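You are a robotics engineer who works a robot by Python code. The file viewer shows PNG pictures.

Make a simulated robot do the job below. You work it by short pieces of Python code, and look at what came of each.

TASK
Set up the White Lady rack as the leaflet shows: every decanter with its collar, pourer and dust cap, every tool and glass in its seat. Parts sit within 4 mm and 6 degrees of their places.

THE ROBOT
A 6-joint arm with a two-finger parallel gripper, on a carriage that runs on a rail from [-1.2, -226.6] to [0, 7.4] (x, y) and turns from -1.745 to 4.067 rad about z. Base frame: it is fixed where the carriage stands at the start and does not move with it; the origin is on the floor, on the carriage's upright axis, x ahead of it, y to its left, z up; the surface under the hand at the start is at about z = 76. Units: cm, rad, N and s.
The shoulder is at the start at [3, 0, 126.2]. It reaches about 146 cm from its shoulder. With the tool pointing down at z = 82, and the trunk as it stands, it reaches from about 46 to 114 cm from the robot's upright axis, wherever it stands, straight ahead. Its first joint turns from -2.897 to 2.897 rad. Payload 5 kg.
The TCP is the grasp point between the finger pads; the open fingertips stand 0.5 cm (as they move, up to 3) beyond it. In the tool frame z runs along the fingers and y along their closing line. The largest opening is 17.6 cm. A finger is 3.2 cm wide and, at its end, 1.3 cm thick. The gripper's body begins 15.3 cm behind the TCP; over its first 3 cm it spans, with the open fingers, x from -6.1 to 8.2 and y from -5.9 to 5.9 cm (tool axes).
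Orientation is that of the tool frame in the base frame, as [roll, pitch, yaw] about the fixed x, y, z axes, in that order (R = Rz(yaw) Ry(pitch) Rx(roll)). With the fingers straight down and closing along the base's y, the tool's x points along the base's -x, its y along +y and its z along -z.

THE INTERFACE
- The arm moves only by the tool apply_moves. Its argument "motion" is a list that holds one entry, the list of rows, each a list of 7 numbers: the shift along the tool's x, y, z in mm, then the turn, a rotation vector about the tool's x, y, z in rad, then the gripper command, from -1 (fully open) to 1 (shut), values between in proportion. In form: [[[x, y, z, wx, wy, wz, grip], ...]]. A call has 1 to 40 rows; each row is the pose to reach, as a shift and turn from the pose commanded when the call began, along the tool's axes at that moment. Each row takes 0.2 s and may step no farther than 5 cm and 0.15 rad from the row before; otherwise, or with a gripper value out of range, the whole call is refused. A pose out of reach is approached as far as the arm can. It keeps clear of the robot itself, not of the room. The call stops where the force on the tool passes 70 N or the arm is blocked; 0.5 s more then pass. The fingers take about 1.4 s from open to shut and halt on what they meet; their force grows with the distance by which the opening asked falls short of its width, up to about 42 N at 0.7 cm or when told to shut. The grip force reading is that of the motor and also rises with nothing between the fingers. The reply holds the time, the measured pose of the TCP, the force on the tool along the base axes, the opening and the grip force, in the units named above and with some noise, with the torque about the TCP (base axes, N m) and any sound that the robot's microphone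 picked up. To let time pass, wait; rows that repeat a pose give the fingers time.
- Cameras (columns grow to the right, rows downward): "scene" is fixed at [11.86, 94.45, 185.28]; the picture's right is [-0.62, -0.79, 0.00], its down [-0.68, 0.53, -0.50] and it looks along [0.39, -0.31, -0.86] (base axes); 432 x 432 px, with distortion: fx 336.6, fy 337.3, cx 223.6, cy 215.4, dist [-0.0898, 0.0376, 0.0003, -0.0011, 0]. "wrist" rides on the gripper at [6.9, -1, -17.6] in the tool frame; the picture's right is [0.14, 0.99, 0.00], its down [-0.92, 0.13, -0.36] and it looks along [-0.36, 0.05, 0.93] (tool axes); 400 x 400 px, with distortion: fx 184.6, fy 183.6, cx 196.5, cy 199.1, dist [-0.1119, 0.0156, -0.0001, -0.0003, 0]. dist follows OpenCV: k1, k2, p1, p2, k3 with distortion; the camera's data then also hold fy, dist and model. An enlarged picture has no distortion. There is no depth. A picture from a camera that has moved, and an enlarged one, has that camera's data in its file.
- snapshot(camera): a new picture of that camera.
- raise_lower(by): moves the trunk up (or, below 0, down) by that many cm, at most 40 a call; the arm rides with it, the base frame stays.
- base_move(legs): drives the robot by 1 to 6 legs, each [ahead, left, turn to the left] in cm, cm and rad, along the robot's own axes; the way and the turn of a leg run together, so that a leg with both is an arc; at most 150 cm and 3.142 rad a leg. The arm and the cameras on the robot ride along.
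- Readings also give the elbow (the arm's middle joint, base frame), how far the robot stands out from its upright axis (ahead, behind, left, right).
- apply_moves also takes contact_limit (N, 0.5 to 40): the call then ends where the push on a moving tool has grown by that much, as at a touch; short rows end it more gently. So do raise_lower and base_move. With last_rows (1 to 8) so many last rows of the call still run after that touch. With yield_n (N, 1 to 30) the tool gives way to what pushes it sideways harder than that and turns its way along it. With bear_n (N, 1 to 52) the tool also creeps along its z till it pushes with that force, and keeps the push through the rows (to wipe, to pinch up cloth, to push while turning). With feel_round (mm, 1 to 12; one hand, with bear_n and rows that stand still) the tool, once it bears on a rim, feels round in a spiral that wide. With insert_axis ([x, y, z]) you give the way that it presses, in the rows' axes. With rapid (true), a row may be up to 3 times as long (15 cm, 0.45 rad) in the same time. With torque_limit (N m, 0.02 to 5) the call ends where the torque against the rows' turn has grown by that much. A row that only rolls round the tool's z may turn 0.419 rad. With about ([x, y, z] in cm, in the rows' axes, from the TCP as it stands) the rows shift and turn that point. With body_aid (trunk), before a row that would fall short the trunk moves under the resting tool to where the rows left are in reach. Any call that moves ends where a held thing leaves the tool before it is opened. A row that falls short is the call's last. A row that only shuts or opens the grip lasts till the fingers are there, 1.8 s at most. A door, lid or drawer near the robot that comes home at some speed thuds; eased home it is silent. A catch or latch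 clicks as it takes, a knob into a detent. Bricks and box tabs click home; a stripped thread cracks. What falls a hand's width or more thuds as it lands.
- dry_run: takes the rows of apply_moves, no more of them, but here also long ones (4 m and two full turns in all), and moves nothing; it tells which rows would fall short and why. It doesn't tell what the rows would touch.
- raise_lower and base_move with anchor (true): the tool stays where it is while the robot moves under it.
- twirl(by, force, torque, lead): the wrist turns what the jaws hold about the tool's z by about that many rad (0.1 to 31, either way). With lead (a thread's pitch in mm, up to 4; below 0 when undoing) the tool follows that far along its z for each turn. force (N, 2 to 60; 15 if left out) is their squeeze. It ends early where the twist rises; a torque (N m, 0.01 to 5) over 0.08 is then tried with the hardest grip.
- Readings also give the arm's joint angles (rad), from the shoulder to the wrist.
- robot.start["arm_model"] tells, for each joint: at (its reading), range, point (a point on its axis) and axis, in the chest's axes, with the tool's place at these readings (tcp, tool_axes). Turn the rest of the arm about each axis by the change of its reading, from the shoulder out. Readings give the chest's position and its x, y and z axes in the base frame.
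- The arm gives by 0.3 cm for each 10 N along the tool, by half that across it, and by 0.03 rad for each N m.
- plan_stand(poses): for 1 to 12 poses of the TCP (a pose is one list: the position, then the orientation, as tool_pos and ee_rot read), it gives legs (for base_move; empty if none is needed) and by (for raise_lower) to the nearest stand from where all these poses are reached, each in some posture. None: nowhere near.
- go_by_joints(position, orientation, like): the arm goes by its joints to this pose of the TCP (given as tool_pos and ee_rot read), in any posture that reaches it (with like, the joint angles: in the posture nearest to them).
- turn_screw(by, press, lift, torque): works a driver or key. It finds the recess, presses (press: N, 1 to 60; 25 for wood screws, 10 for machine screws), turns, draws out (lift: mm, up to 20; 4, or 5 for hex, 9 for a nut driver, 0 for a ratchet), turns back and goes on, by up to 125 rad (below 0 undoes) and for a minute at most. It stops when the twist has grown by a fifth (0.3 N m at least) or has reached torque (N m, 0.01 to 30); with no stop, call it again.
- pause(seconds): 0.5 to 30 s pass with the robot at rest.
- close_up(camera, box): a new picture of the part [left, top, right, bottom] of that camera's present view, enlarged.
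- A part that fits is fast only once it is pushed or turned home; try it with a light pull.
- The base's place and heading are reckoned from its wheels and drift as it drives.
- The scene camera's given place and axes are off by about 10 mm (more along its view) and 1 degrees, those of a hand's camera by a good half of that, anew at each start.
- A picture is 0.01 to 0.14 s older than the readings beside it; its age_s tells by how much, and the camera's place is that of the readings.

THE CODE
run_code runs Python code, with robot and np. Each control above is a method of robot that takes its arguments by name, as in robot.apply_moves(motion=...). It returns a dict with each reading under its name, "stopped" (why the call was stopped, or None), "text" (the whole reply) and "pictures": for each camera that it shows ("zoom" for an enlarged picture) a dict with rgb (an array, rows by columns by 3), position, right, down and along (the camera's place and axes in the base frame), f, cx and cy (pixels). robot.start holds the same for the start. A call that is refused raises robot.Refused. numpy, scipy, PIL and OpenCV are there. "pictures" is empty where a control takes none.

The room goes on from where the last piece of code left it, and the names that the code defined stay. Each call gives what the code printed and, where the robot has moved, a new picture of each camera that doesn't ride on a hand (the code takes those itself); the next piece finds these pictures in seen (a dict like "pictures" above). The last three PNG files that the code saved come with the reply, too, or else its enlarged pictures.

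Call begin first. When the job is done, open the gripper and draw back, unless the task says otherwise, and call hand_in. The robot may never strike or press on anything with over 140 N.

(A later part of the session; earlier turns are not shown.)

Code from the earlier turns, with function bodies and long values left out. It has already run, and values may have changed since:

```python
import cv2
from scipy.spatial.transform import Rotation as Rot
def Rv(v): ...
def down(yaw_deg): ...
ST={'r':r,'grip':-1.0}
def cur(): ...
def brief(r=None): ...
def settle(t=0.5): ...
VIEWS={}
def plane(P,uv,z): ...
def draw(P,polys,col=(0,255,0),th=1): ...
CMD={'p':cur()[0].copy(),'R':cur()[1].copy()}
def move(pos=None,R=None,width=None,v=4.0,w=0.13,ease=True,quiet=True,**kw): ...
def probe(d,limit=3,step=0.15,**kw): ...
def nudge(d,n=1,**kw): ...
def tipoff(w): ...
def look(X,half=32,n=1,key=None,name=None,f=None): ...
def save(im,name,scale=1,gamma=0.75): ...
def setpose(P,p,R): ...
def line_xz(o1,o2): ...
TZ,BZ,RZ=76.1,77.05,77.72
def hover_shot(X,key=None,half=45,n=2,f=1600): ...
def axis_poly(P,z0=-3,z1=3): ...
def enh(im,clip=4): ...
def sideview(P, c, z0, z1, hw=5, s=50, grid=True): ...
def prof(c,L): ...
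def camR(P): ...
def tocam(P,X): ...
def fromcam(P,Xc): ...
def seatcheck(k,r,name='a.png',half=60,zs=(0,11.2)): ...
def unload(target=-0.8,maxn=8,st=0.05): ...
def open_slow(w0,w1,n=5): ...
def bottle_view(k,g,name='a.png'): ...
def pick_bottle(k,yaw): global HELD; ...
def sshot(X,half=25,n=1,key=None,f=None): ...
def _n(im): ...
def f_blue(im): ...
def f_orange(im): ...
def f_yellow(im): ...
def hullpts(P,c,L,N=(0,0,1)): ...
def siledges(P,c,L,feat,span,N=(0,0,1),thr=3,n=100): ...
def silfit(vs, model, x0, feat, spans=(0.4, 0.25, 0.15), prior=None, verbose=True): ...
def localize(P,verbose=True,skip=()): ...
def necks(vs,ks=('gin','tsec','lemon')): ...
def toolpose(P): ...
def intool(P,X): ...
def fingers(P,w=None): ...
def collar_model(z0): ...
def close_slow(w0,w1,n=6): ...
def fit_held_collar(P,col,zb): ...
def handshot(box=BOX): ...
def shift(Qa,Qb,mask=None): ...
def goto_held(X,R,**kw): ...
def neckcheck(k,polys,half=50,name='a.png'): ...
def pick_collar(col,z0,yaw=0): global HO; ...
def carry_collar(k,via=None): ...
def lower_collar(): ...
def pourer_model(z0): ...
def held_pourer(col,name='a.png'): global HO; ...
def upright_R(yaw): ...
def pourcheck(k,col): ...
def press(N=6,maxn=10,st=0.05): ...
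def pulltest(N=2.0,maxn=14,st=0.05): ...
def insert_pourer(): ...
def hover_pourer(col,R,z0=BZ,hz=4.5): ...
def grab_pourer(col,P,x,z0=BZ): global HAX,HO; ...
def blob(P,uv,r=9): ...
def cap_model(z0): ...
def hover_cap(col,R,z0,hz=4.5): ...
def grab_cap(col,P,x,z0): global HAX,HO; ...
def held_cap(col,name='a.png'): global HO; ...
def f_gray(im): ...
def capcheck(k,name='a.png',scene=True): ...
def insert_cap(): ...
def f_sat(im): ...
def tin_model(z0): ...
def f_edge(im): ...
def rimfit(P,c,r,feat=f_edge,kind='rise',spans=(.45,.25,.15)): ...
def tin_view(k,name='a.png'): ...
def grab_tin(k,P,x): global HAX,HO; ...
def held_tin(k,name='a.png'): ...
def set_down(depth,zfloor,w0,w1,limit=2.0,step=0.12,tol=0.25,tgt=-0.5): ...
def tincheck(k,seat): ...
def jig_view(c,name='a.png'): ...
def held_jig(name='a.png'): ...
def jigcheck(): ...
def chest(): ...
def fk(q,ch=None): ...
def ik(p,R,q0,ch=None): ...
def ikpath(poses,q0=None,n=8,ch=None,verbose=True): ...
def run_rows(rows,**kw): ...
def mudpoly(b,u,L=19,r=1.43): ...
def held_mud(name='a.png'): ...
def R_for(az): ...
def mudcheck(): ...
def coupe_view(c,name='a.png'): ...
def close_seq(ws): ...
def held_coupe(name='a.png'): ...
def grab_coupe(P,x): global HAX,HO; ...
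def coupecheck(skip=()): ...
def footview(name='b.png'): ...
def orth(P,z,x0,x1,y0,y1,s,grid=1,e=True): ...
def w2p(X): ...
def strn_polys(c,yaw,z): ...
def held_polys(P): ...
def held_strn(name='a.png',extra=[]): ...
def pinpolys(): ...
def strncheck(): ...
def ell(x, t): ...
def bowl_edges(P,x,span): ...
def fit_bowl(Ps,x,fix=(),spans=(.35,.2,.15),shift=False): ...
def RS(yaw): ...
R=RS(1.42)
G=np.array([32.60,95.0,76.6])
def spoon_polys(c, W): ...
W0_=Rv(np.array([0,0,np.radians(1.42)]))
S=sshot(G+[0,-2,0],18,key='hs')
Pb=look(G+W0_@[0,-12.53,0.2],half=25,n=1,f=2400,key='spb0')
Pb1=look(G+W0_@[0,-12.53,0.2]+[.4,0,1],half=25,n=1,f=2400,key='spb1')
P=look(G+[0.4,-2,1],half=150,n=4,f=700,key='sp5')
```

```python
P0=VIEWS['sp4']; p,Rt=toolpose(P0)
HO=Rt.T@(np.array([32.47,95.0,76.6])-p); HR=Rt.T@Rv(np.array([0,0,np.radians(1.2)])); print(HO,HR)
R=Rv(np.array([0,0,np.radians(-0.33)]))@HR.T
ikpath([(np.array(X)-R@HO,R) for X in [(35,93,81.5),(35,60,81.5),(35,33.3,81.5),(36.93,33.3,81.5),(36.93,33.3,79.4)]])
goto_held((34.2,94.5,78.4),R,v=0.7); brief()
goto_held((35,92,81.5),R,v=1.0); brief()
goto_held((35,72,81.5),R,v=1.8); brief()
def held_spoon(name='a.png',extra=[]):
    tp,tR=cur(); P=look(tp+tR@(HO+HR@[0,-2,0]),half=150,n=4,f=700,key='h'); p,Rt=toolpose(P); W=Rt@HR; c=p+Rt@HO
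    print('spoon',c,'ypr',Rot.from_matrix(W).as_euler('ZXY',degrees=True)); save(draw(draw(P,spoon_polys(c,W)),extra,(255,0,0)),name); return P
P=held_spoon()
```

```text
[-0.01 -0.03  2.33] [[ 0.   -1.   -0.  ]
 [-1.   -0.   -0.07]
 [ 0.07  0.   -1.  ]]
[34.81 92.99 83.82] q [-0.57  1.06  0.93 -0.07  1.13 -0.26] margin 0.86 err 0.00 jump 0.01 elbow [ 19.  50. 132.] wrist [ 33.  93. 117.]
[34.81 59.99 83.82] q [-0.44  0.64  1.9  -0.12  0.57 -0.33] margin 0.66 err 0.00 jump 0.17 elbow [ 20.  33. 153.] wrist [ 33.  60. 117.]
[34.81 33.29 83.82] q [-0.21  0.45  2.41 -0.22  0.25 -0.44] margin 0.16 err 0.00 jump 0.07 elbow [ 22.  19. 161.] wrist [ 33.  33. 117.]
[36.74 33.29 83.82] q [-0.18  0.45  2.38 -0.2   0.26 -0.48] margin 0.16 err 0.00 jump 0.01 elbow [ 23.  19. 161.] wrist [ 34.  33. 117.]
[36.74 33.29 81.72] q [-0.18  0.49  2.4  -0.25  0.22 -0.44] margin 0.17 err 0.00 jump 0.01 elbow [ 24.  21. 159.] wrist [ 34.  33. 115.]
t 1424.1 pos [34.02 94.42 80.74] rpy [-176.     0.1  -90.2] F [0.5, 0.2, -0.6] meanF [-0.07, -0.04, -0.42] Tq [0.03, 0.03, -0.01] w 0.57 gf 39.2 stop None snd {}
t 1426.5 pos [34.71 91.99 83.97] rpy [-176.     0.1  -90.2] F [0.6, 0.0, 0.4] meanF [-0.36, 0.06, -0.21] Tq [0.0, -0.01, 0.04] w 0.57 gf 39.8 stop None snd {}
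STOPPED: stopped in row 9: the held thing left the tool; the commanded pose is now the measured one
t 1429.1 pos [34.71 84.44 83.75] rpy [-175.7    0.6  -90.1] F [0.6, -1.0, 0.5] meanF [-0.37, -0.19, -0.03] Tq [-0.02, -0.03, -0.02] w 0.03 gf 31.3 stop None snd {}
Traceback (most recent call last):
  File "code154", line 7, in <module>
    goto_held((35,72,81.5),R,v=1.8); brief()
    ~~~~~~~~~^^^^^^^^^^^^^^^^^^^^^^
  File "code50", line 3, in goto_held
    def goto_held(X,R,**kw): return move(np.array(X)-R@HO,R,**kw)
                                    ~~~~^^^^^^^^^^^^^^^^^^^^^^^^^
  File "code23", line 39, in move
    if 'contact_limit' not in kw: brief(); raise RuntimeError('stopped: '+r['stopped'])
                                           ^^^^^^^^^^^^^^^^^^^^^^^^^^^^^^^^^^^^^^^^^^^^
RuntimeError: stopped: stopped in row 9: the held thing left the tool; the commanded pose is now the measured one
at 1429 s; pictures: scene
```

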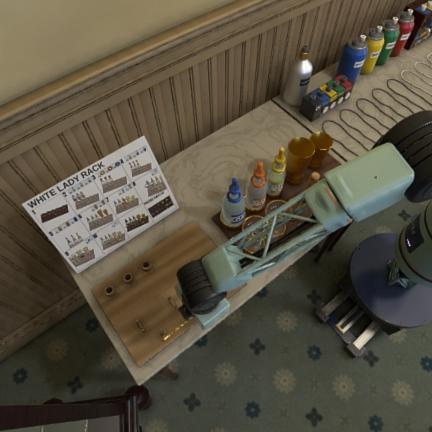

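```python
print(ST['mv']['text'])
P=look((36,86,77),half=170,n=4,f=600,key='h'); save(P,'a.png')
move(CMD['p']+[0,0,14],width=9,v=2); brief()
P=look((37,86,77),half=110,n=3,f=950,key='sp6'); save(P,'b.png')
```

```text
t: 1428.5
tool_pos: [34.74, 84.4, 83.74]
ee_rot: [-3.067, 0.009, -1.573]
wrist_force: [-0.2, -0.6, 0.0]
wrist_torque: [0.09, 0.11, 0.02]
grip_width: 0.03
grip_force: 11.7
joint angles: [-0.548, 0.913, 0.0, 1.272, -0.087, 0.927, -0.265]
elbow: [19.43, 45.08, 140.4]
joints allow a turn about the tool's z of: [3.142, -2.618]
trunk travel left (down, up): [-0.9, 34.1]
robot x, y, heading: [0.25, -8.14, 0.705]
stands out: [92.4, 167.3, 56.4, 192.3]
chest position: [-0.03, -8.08, 104.22]
chest axes: [[0.7632, 0.6462, 0.0002], [-0.6462, 0.7632, 0.0002], [0.0, -0.0003, 1.0]]
stopped in row 9: the held thing left the tool; the commanded pose is now the measured one
t 1432.2 pos [34.66 84.33 97.87] rpy [-176.     0.6  -90.1] F [0.5, 0.4, -0.1] meanF [0.21, 0.19, -0.17] Tq [-0.02, -0.02, -0.01] w 8.98 gf 0.1 stop None snd {}
at 1432 s; pictures: scene, a.png, b.png
```

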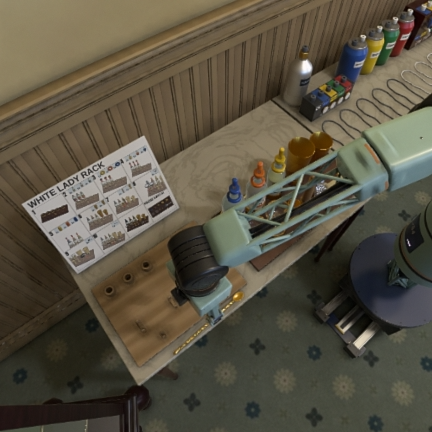

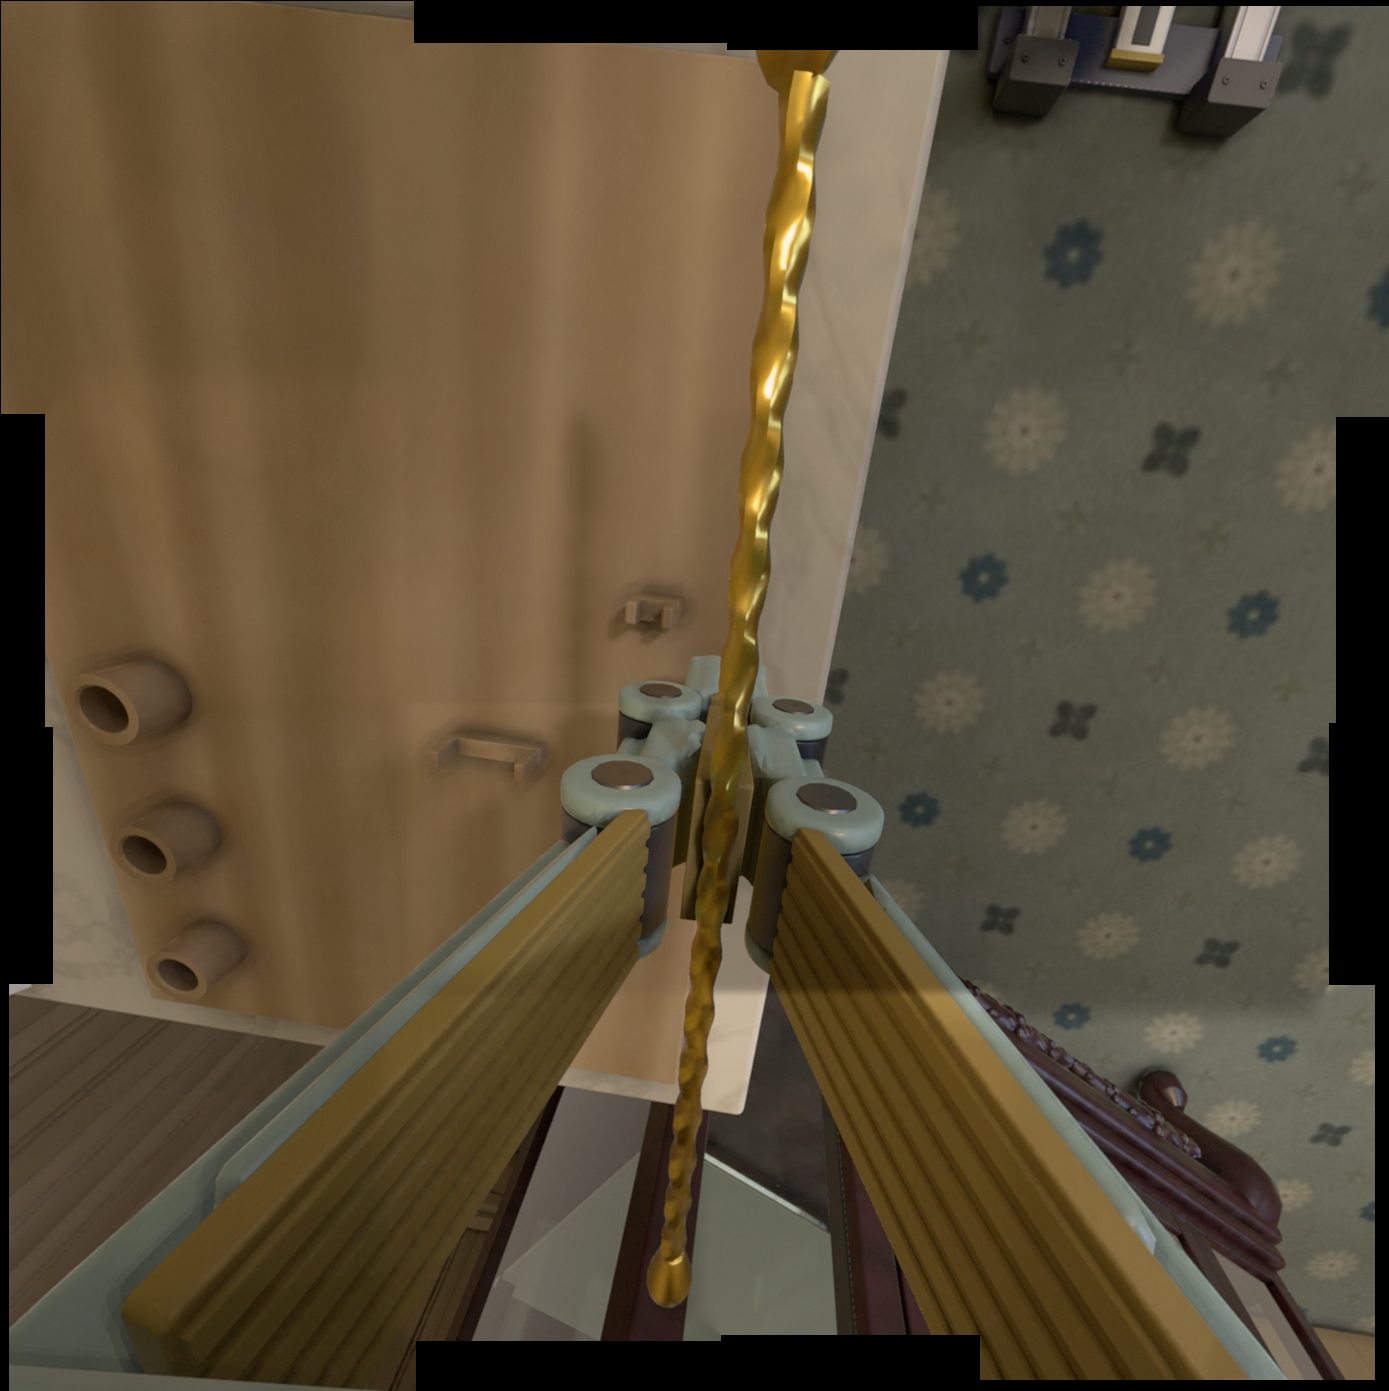

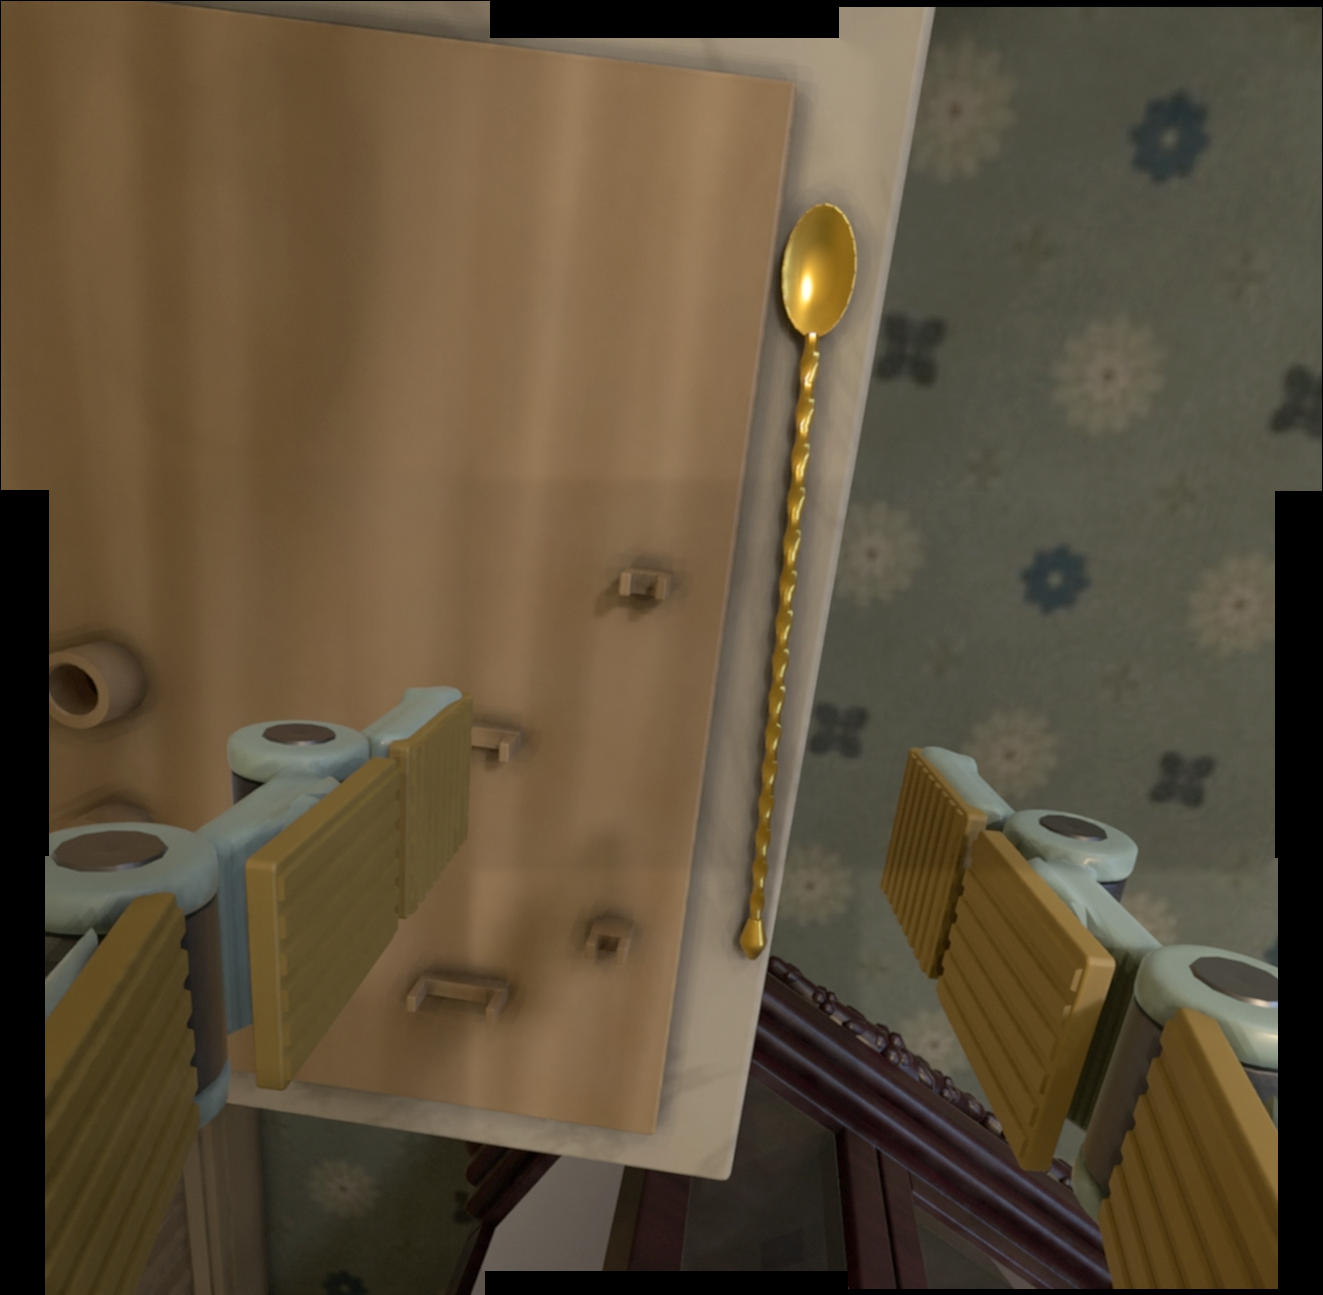

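```python
sp6=VIEWS['sp6']
K=plane(sp6,np.array([[752,938]]),76.62)[0]; Nk=plane(sp6,np.array([[812,335]]),76.62)[0]; Bc=plane(sp6,np.array([[819.5,270]]),76.8)[0]
print(K,Nk,Bc,np.linalg.norm(K-Bc))
ax=(K-Nk)/np.linalg.norm(K-Nk); SYAW=np.degrees(np.arctan2(-ax[0],ax[1])); G=Bc+ax*12.53; G[2]=76.6; print(G,SYAW)
W0_=Rv(np.array([0,0,np.radians(SYAW)]))
P=look(G+[0,-1,0],half=88,n=3,f=1100,key='h'); save(draw(P,spoon_polys(G,W0_)),'a.png')
R=RS(SYAW); HO=np.array([0,0,2.4])
goto_held(G+[0,0,9],R,width=1.5,v=3)
goto_held(G+[0,0,2.0],R,v=1.5); brief()
P=look(G+[0,-2,0],half=150,n=4,f=700,key='sp3'); save(draw(P,spoon_polys(G,W0_)+fingers(P)),'b.png')
P=look(G+[0,-1,1],half=33,n=1,f=2000,key='h'); save(draw(P,spoon_polys(G,W0_)+fingers(P)),'c.png')
```

```text
[31.88 97.07 76.62] [33.16 73.25 76.62] [33.23 71.29 76.8 ] 25.818638635263643
[32.56 83.8  76.6 ] 3.0579295813092817
t 1436.8 pos [32.43 83.86 81.03] rpy [-175.6    0.5  -87. ] F [-0.7, 0.0, 0.1] meanF [0.62, 0.15, -0.06] Tq [-0.01, -0.01, -0.02] w 1.52 gf 0.1 stop None snd {}
at 1437 s; pictures: scene, a.png, b.png, c.png
```

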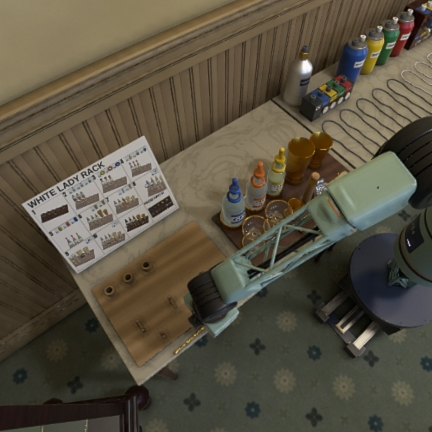

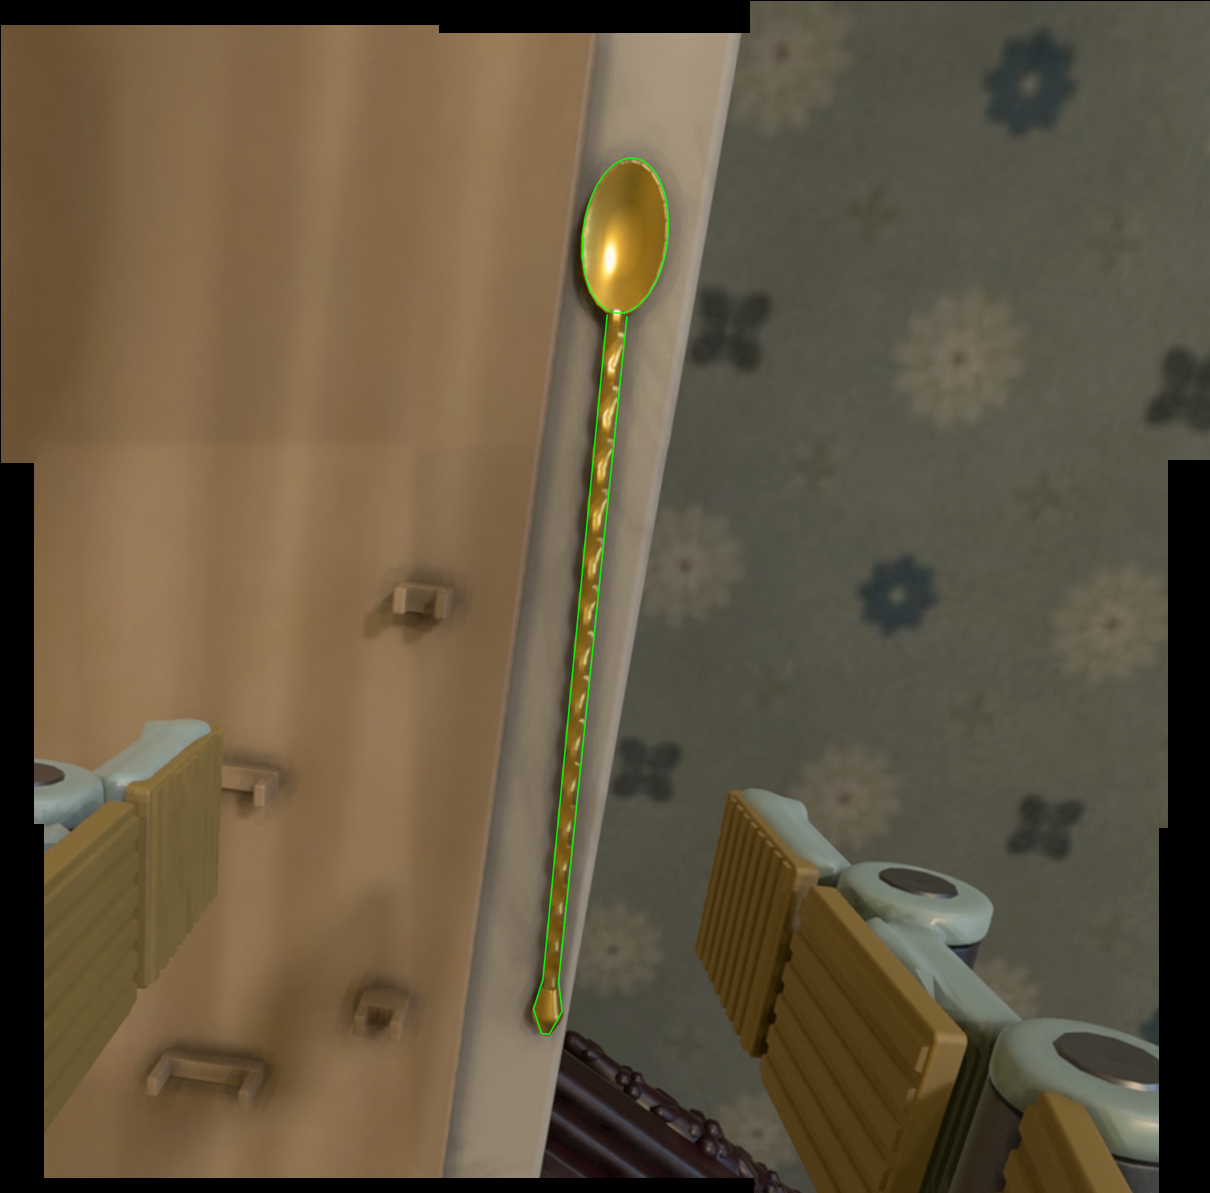

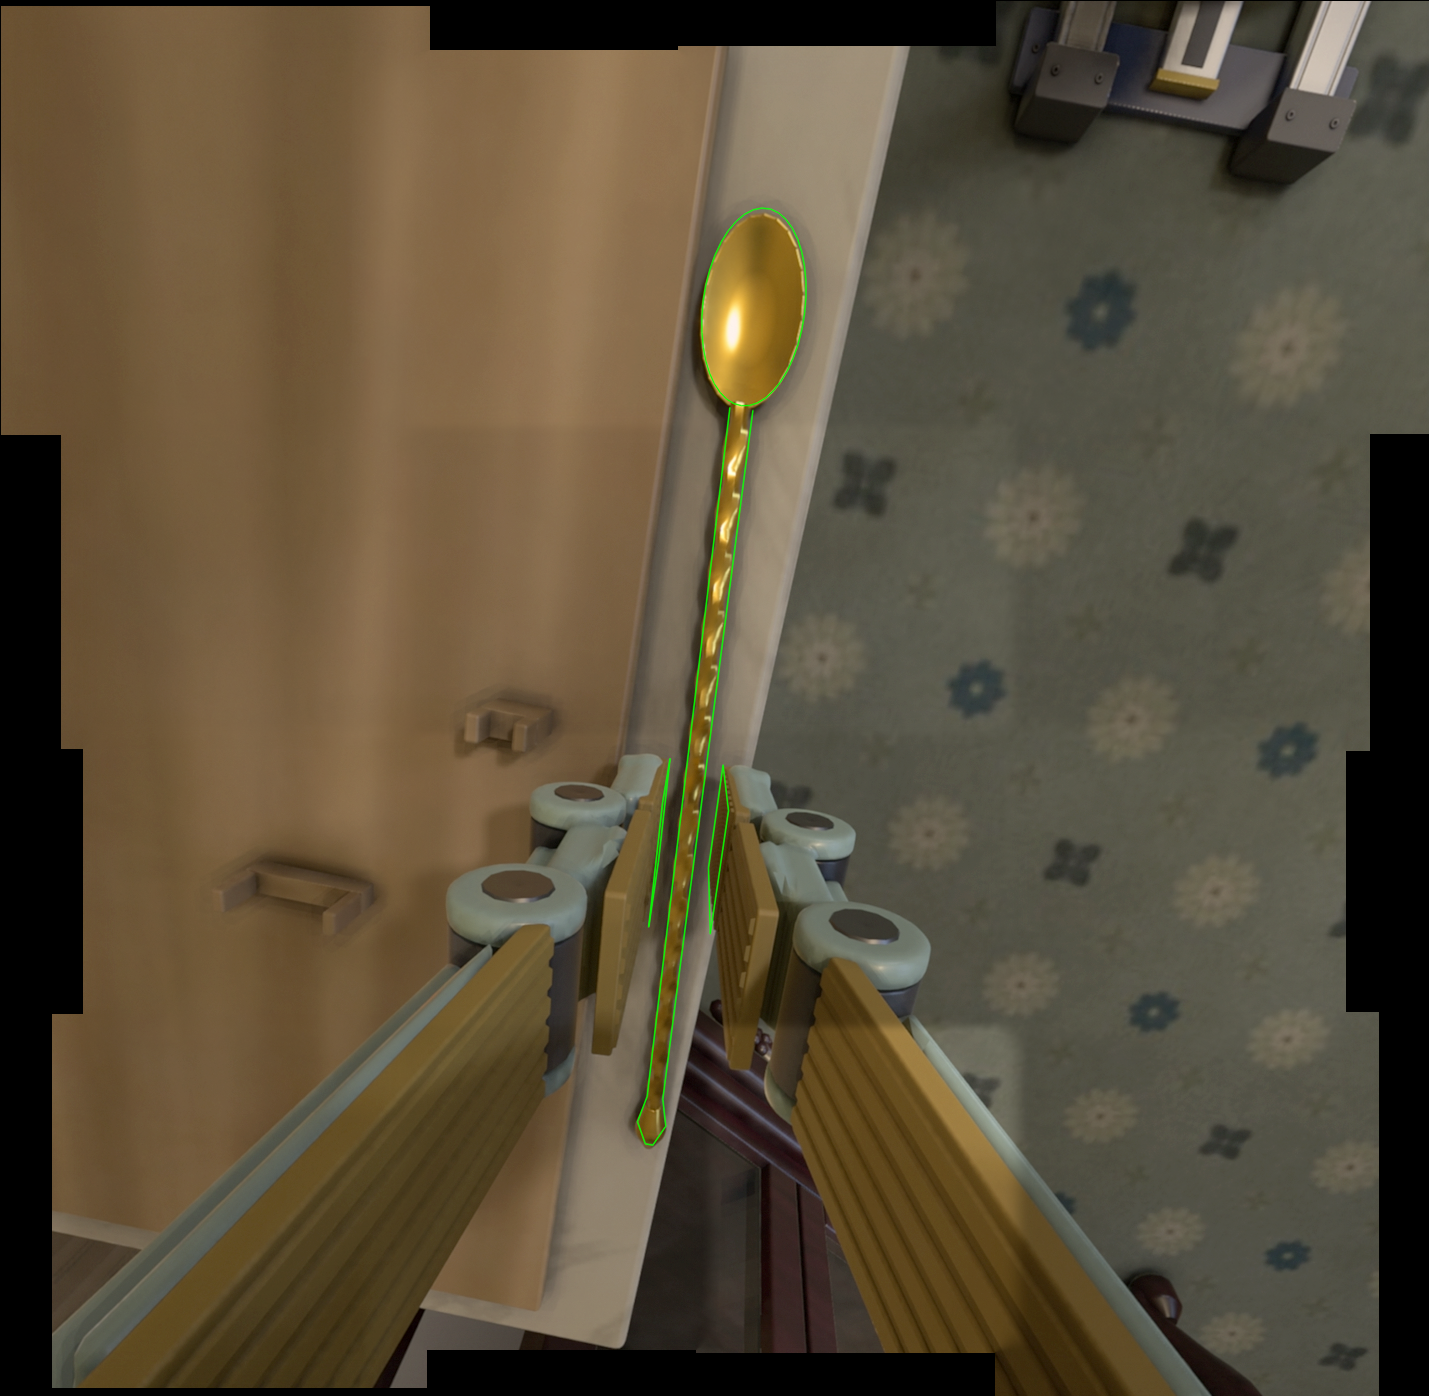

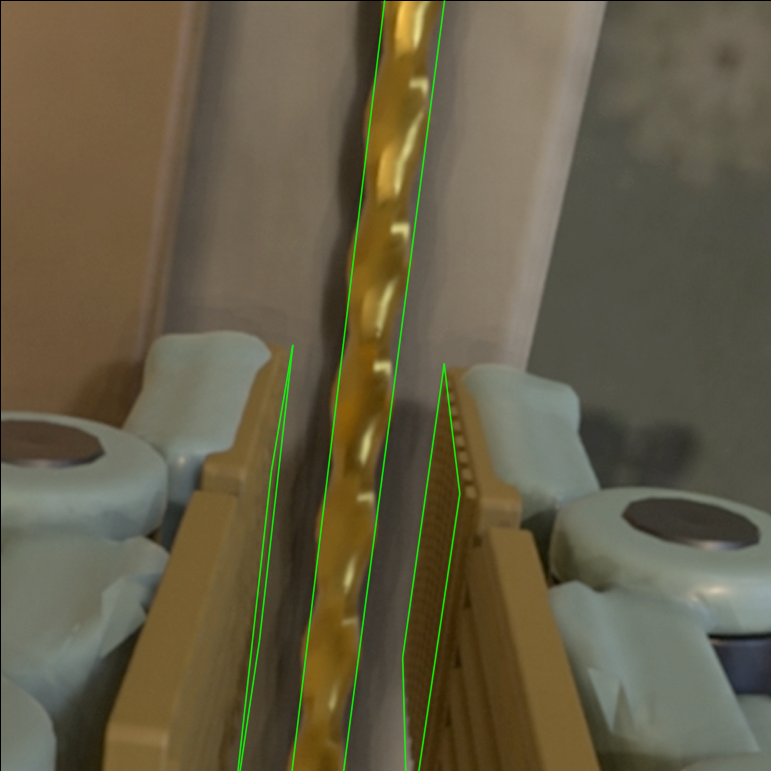

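```python
probe((0,0,-2.5),2.0,0.1); print(ST['stop']); brief(); tz=cur()[0][2]-tipoff(ST['r']['grip_width']); print('tips z',tz)
assert ST['stop'] and abs(tz-TZ)<0.2
close_seq([1.15,0.75,0.33]); brief(); settle(1); brief()
P=look(G+[0,-2,0],half=150,n=4,f=700,key='sp4'); save(draw(P,spoon_polys(G,W0_)),'a.png')
Pb=look(G+W0_@[0,-12.53,0.2],half=25,n=1,f=2400,key='spb2')
nudge((0.4,0,0.9),4); print(ST['stop']); brief(); settle(2); brief()
Pb1=look(G+W0_@[0,-12.53,0.2]+[.4,0,.9],half=25,n=1,f=2400,key='spb3')
save(np.hstack([cv2.resize(Pb['rgb'],(600,600)),cv2.resize(Pb1['rgb'],(600,600))]),'b.png')
P=look(G+[0.4,-2,.9],half=150,n=4,f=700,key='sp5'); save(P,'c.png')
```

```text
stopped in row 23: the force on the tool changed by as much as was asked; the commanded pose now lies on the row's line, as far along as the tool got
t 1442.4 pos [32.3  83.89 78.92] rpy [-175.6    0.5  -87. ] F [-0.1, 0.1, -0.3] meanF [-0.13, -0.17, 0.35] Tq [-0.01, -0.02, -0.02] w 1.52 gf 0.0 stop None snd {}
tips z 76.05875
t 1444.1 pos [32.3  83.89 78.91] rpy [-175.6    0.5  -87. ] F [0.3, -0.5, 1.8] meanF [0.02, 0.2, -0.04] Tq [0.02, -0.02, -0.01] w 0.56 gf 39.3 stop None snd {}
t 1445.1 pos [32.3  83.89 78.91] rpy [-175.6    0.5  -87. ] F [0.3, 0.0, -0.4] meanF [-0.13, -0.15, -0.31] Tq [0.02, 0.02, -0.01] w 0.56 gf 39.6 stop None snd {}
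None
t 1446.6 pos [32.89 83.94 79.74] rpy [-175.6    0.5  -87. ] F [0.1, -0.6, -1.0] meanF [0.01, 0.19, -0.34] Tq [0.01, -0.01, 0.01] w 0.56 gf 38.9 stop None snd {}
t 1448.6 pos [32.89 83.95 79.74] rpy [-175.6    0.5  -87. ] F [0.2, -0.4, 0.1] meanF [0.01, -0.12, -0.51] Tq [0.02, 0.02, -0.01] w 0.56 gf 39.5 stop None snd {}
at 1449 s; pictures: scene, a.png, b.png, c.png
```

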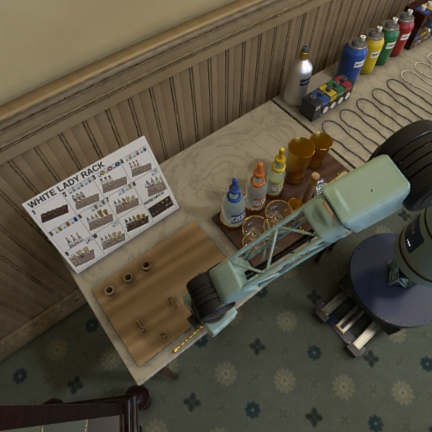

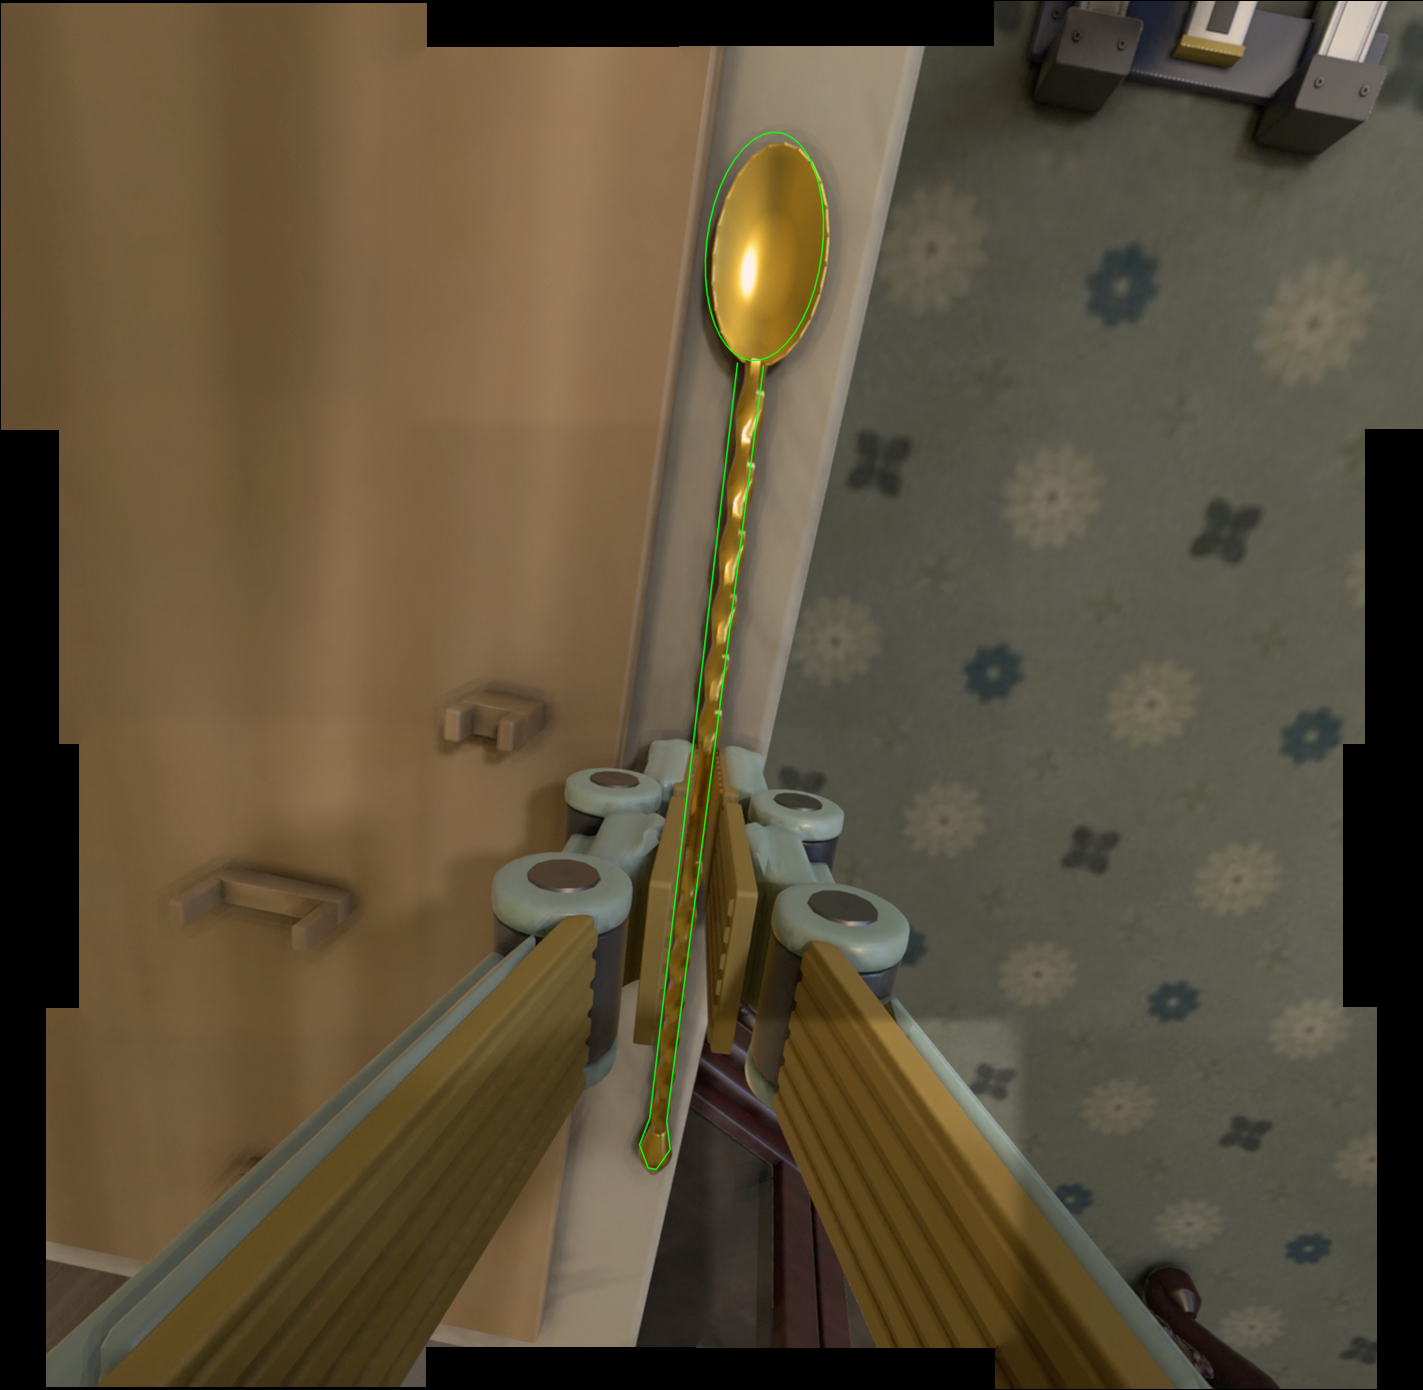

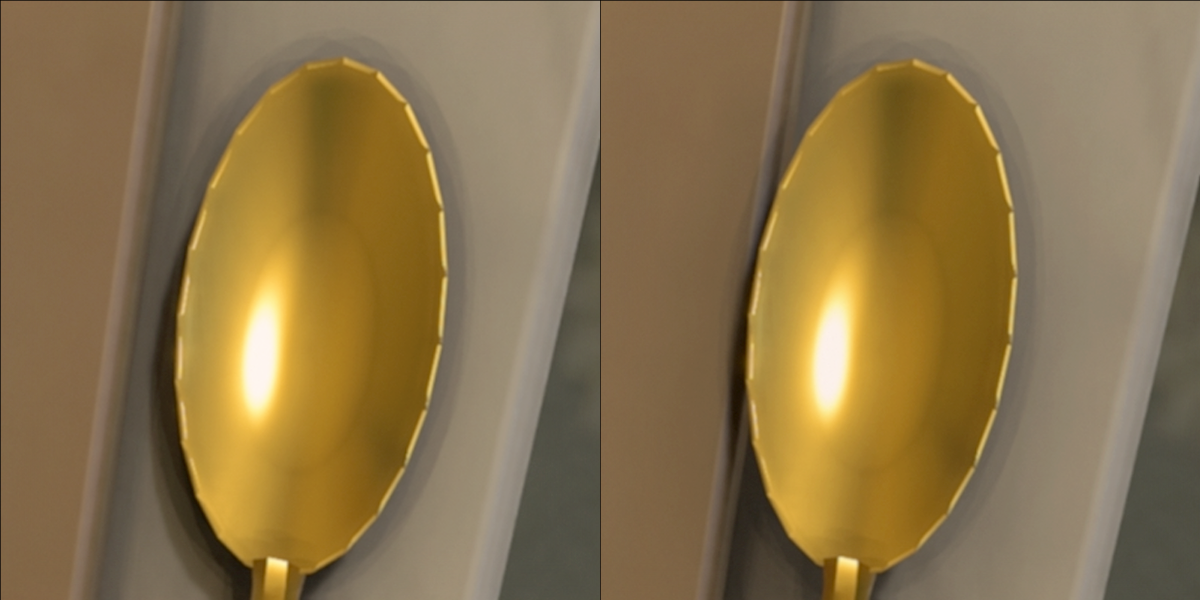

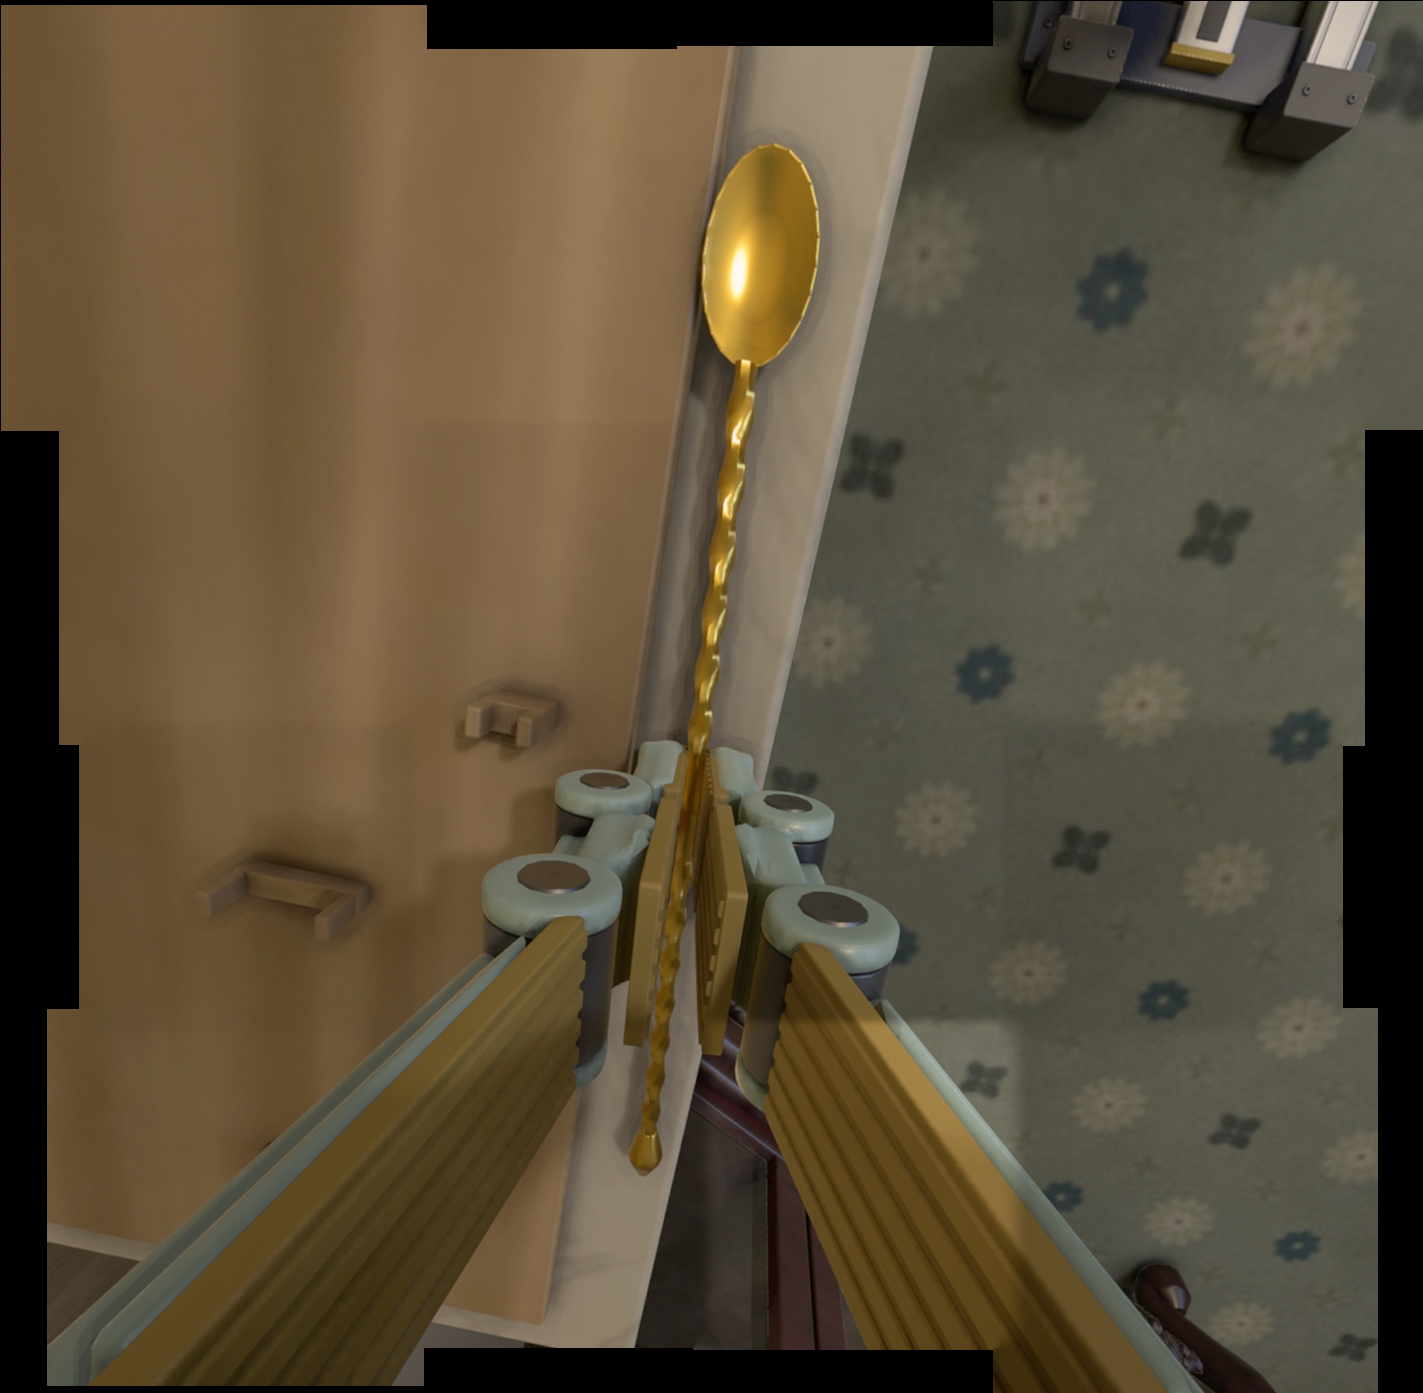

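```python
P0=VIEWS['sp4']; p,Rt=toolpose(P0)
HO=Rt.T@(np.array([32.48,83.95,76.6])-p); HR=Rt.T@Rv(np.array([0,0,np.radians(2.87)])); print(HO,HR)
R=Rv(np.array([0,0,np.radians(-0.33)]))@HR.T
def held_spoon(name='a.png',extra=[]):
    tp,tR=cur(); P=look(tp+tR@(HO+HR@[0,-2,0]),half=150,n=4,f=700,key='h'); p,Rt=toolpose(P); W=Rt@HR; c=p+Rt@HO
    print('spoon',c,'ypr',Rot.from_matrix(W).as_euler('ZXY',degrees=True)); Q=draw(P,spoon_polys(c,W)); save(draw(Q,extra,(255,0,0)) if extra else Q,name); return P
goto_held((33.4,83.5,78.4),R,v=0.5,w=0.03); brief()
goto_held((33.4,72,78.5),R,v=0.9); brief()
goto_held((33.4,58,78.5),R,v=0.9); brief()
P=held_spoon()
```

```text
[ 0.05 -0.05  2.34] [[ 0.   -1.   -0.01]
 [-1.   -0.   -0.08]
 [ 0.08  0.01 -1.  ]]
t 1450.3 pos [33.16 83.55 80.69] rpy [-175.6    0.6  -90. ] F [-0.4, 0.6, -0.4] meanF [0.07, -0.46, -0.59] Tq [0.01, 0.05, 0.0] w 0.56 gf 40.0 stop None snd {}
t 1455.1 pos [33.16 71.93 80.77] rpy [-175.6    0.6  -90. ] F [0.1, 0.6, -0.6] meanF [-0.18, -0.33, -0.32] Tq [0.01, -0.01, 0.02] w 0.56 gf 39.0 stop None snd {}
t 1460.9 pos [33.21 58.09 80.77] rpy [-175.6    0.6  -90. ] F [0.8, -0.7, -0.6] meanF [-0.29, -0.39, -0.18] Tq [0.01, 0.0, 0.0] w 0.56 gf 39.4 stop None snd {}
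spoon [33.34 58.07 78.46] ypr [-0.13  0.07  0.11]
at 1461 s; pictures: scene, a.png
```

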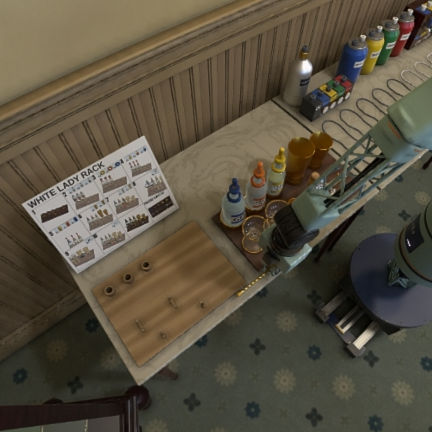

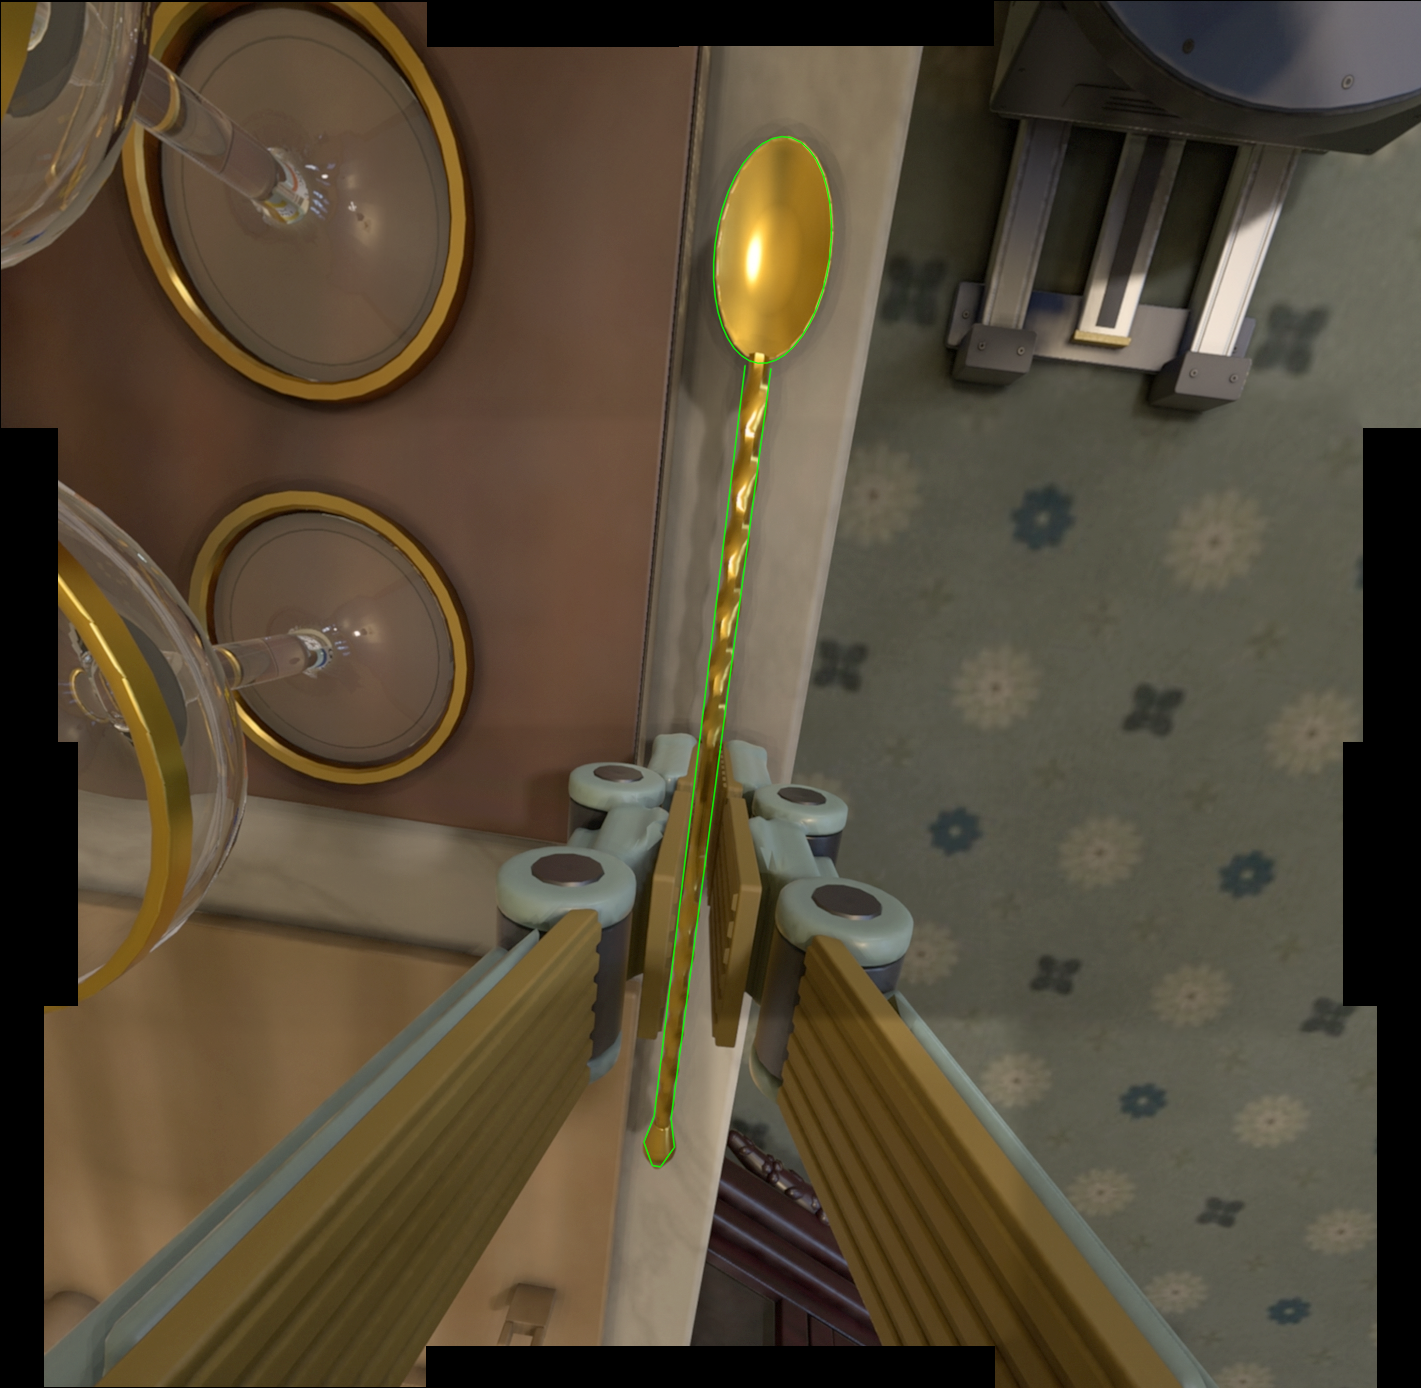

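```python
goto_held((33.3,45,78.9),R,v=0.9); brief()
goto_held((33.3,33.3,79.3),R,v=0.9,contact_limit=4); assert not ST['stop'], ST['stop']
goto_held((34.0,33.3,81.1),R,v=0.7,contact_limit=4); assert not ST['stop'], ST['stop']
goto_held((36.93,33.3,81.0),R,v=0.7,contact_limit=3); print(ST['stop']); brief()
def forkpolys():
    o=[]
    for cx,cy in((36.89,25.72),(36.97,39.72)):
        for sg in(-1,1): o.append(np.array([(cx+sg*a,cy+b,80.25) for a,b in((.45,-.38),(.8,-.38),(.8,.38),(.45,.38),(.45,-.38))]))
    return o
P=held_spoon('a.png',forkpolys())
def forkzoom(name='b.png'):
    ims=[]
    for X in((36.89,25.72,80.),(36.97,39.72,80.)):
        Q=look(X,half=22,n=1,f=2400,key='hz'); p,Rt=toolpose(Q); ims.append(cv2.resize(draw(draw(Q,spoon_polys(p+Rt@HO,Rt@HR)),forkpolys(),(255,0,0))['rgb'],(620,620)))
    save(np.hstack(ims),name)
forkzoom()
S=sshot((37,33,80),36,n=2,key='hs'); save(enh(S['rgb']),'c.png',1.3)
```

```text
t 1466.0 pos [32.98 45.03 81.19] rpy [-175.6    0.6  -90. ] F [0.1, 0.2, -0.2] meanF [0.37, -0.03, -0.44] Tq [0.04, 0.01, 0.03] w 0.56 gf 39.4 stop None snd {}
None
t 1476.7 pos [36.68 33.33 83.33] rpy [-175.6    0.7  -90.5] F [0.0, 0.8, 0.4] meanF [-0.12, -0.32, -0.4] Tq [0.01, -0.01, -0.02] w 0.56 gf 39.3 stop None snd {}
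spoon [36.85 33.3  81.02] ypr [-0.61  0.15  0.04]
at 1477 s; pictures: scene, a.png, b.png, c.png
```

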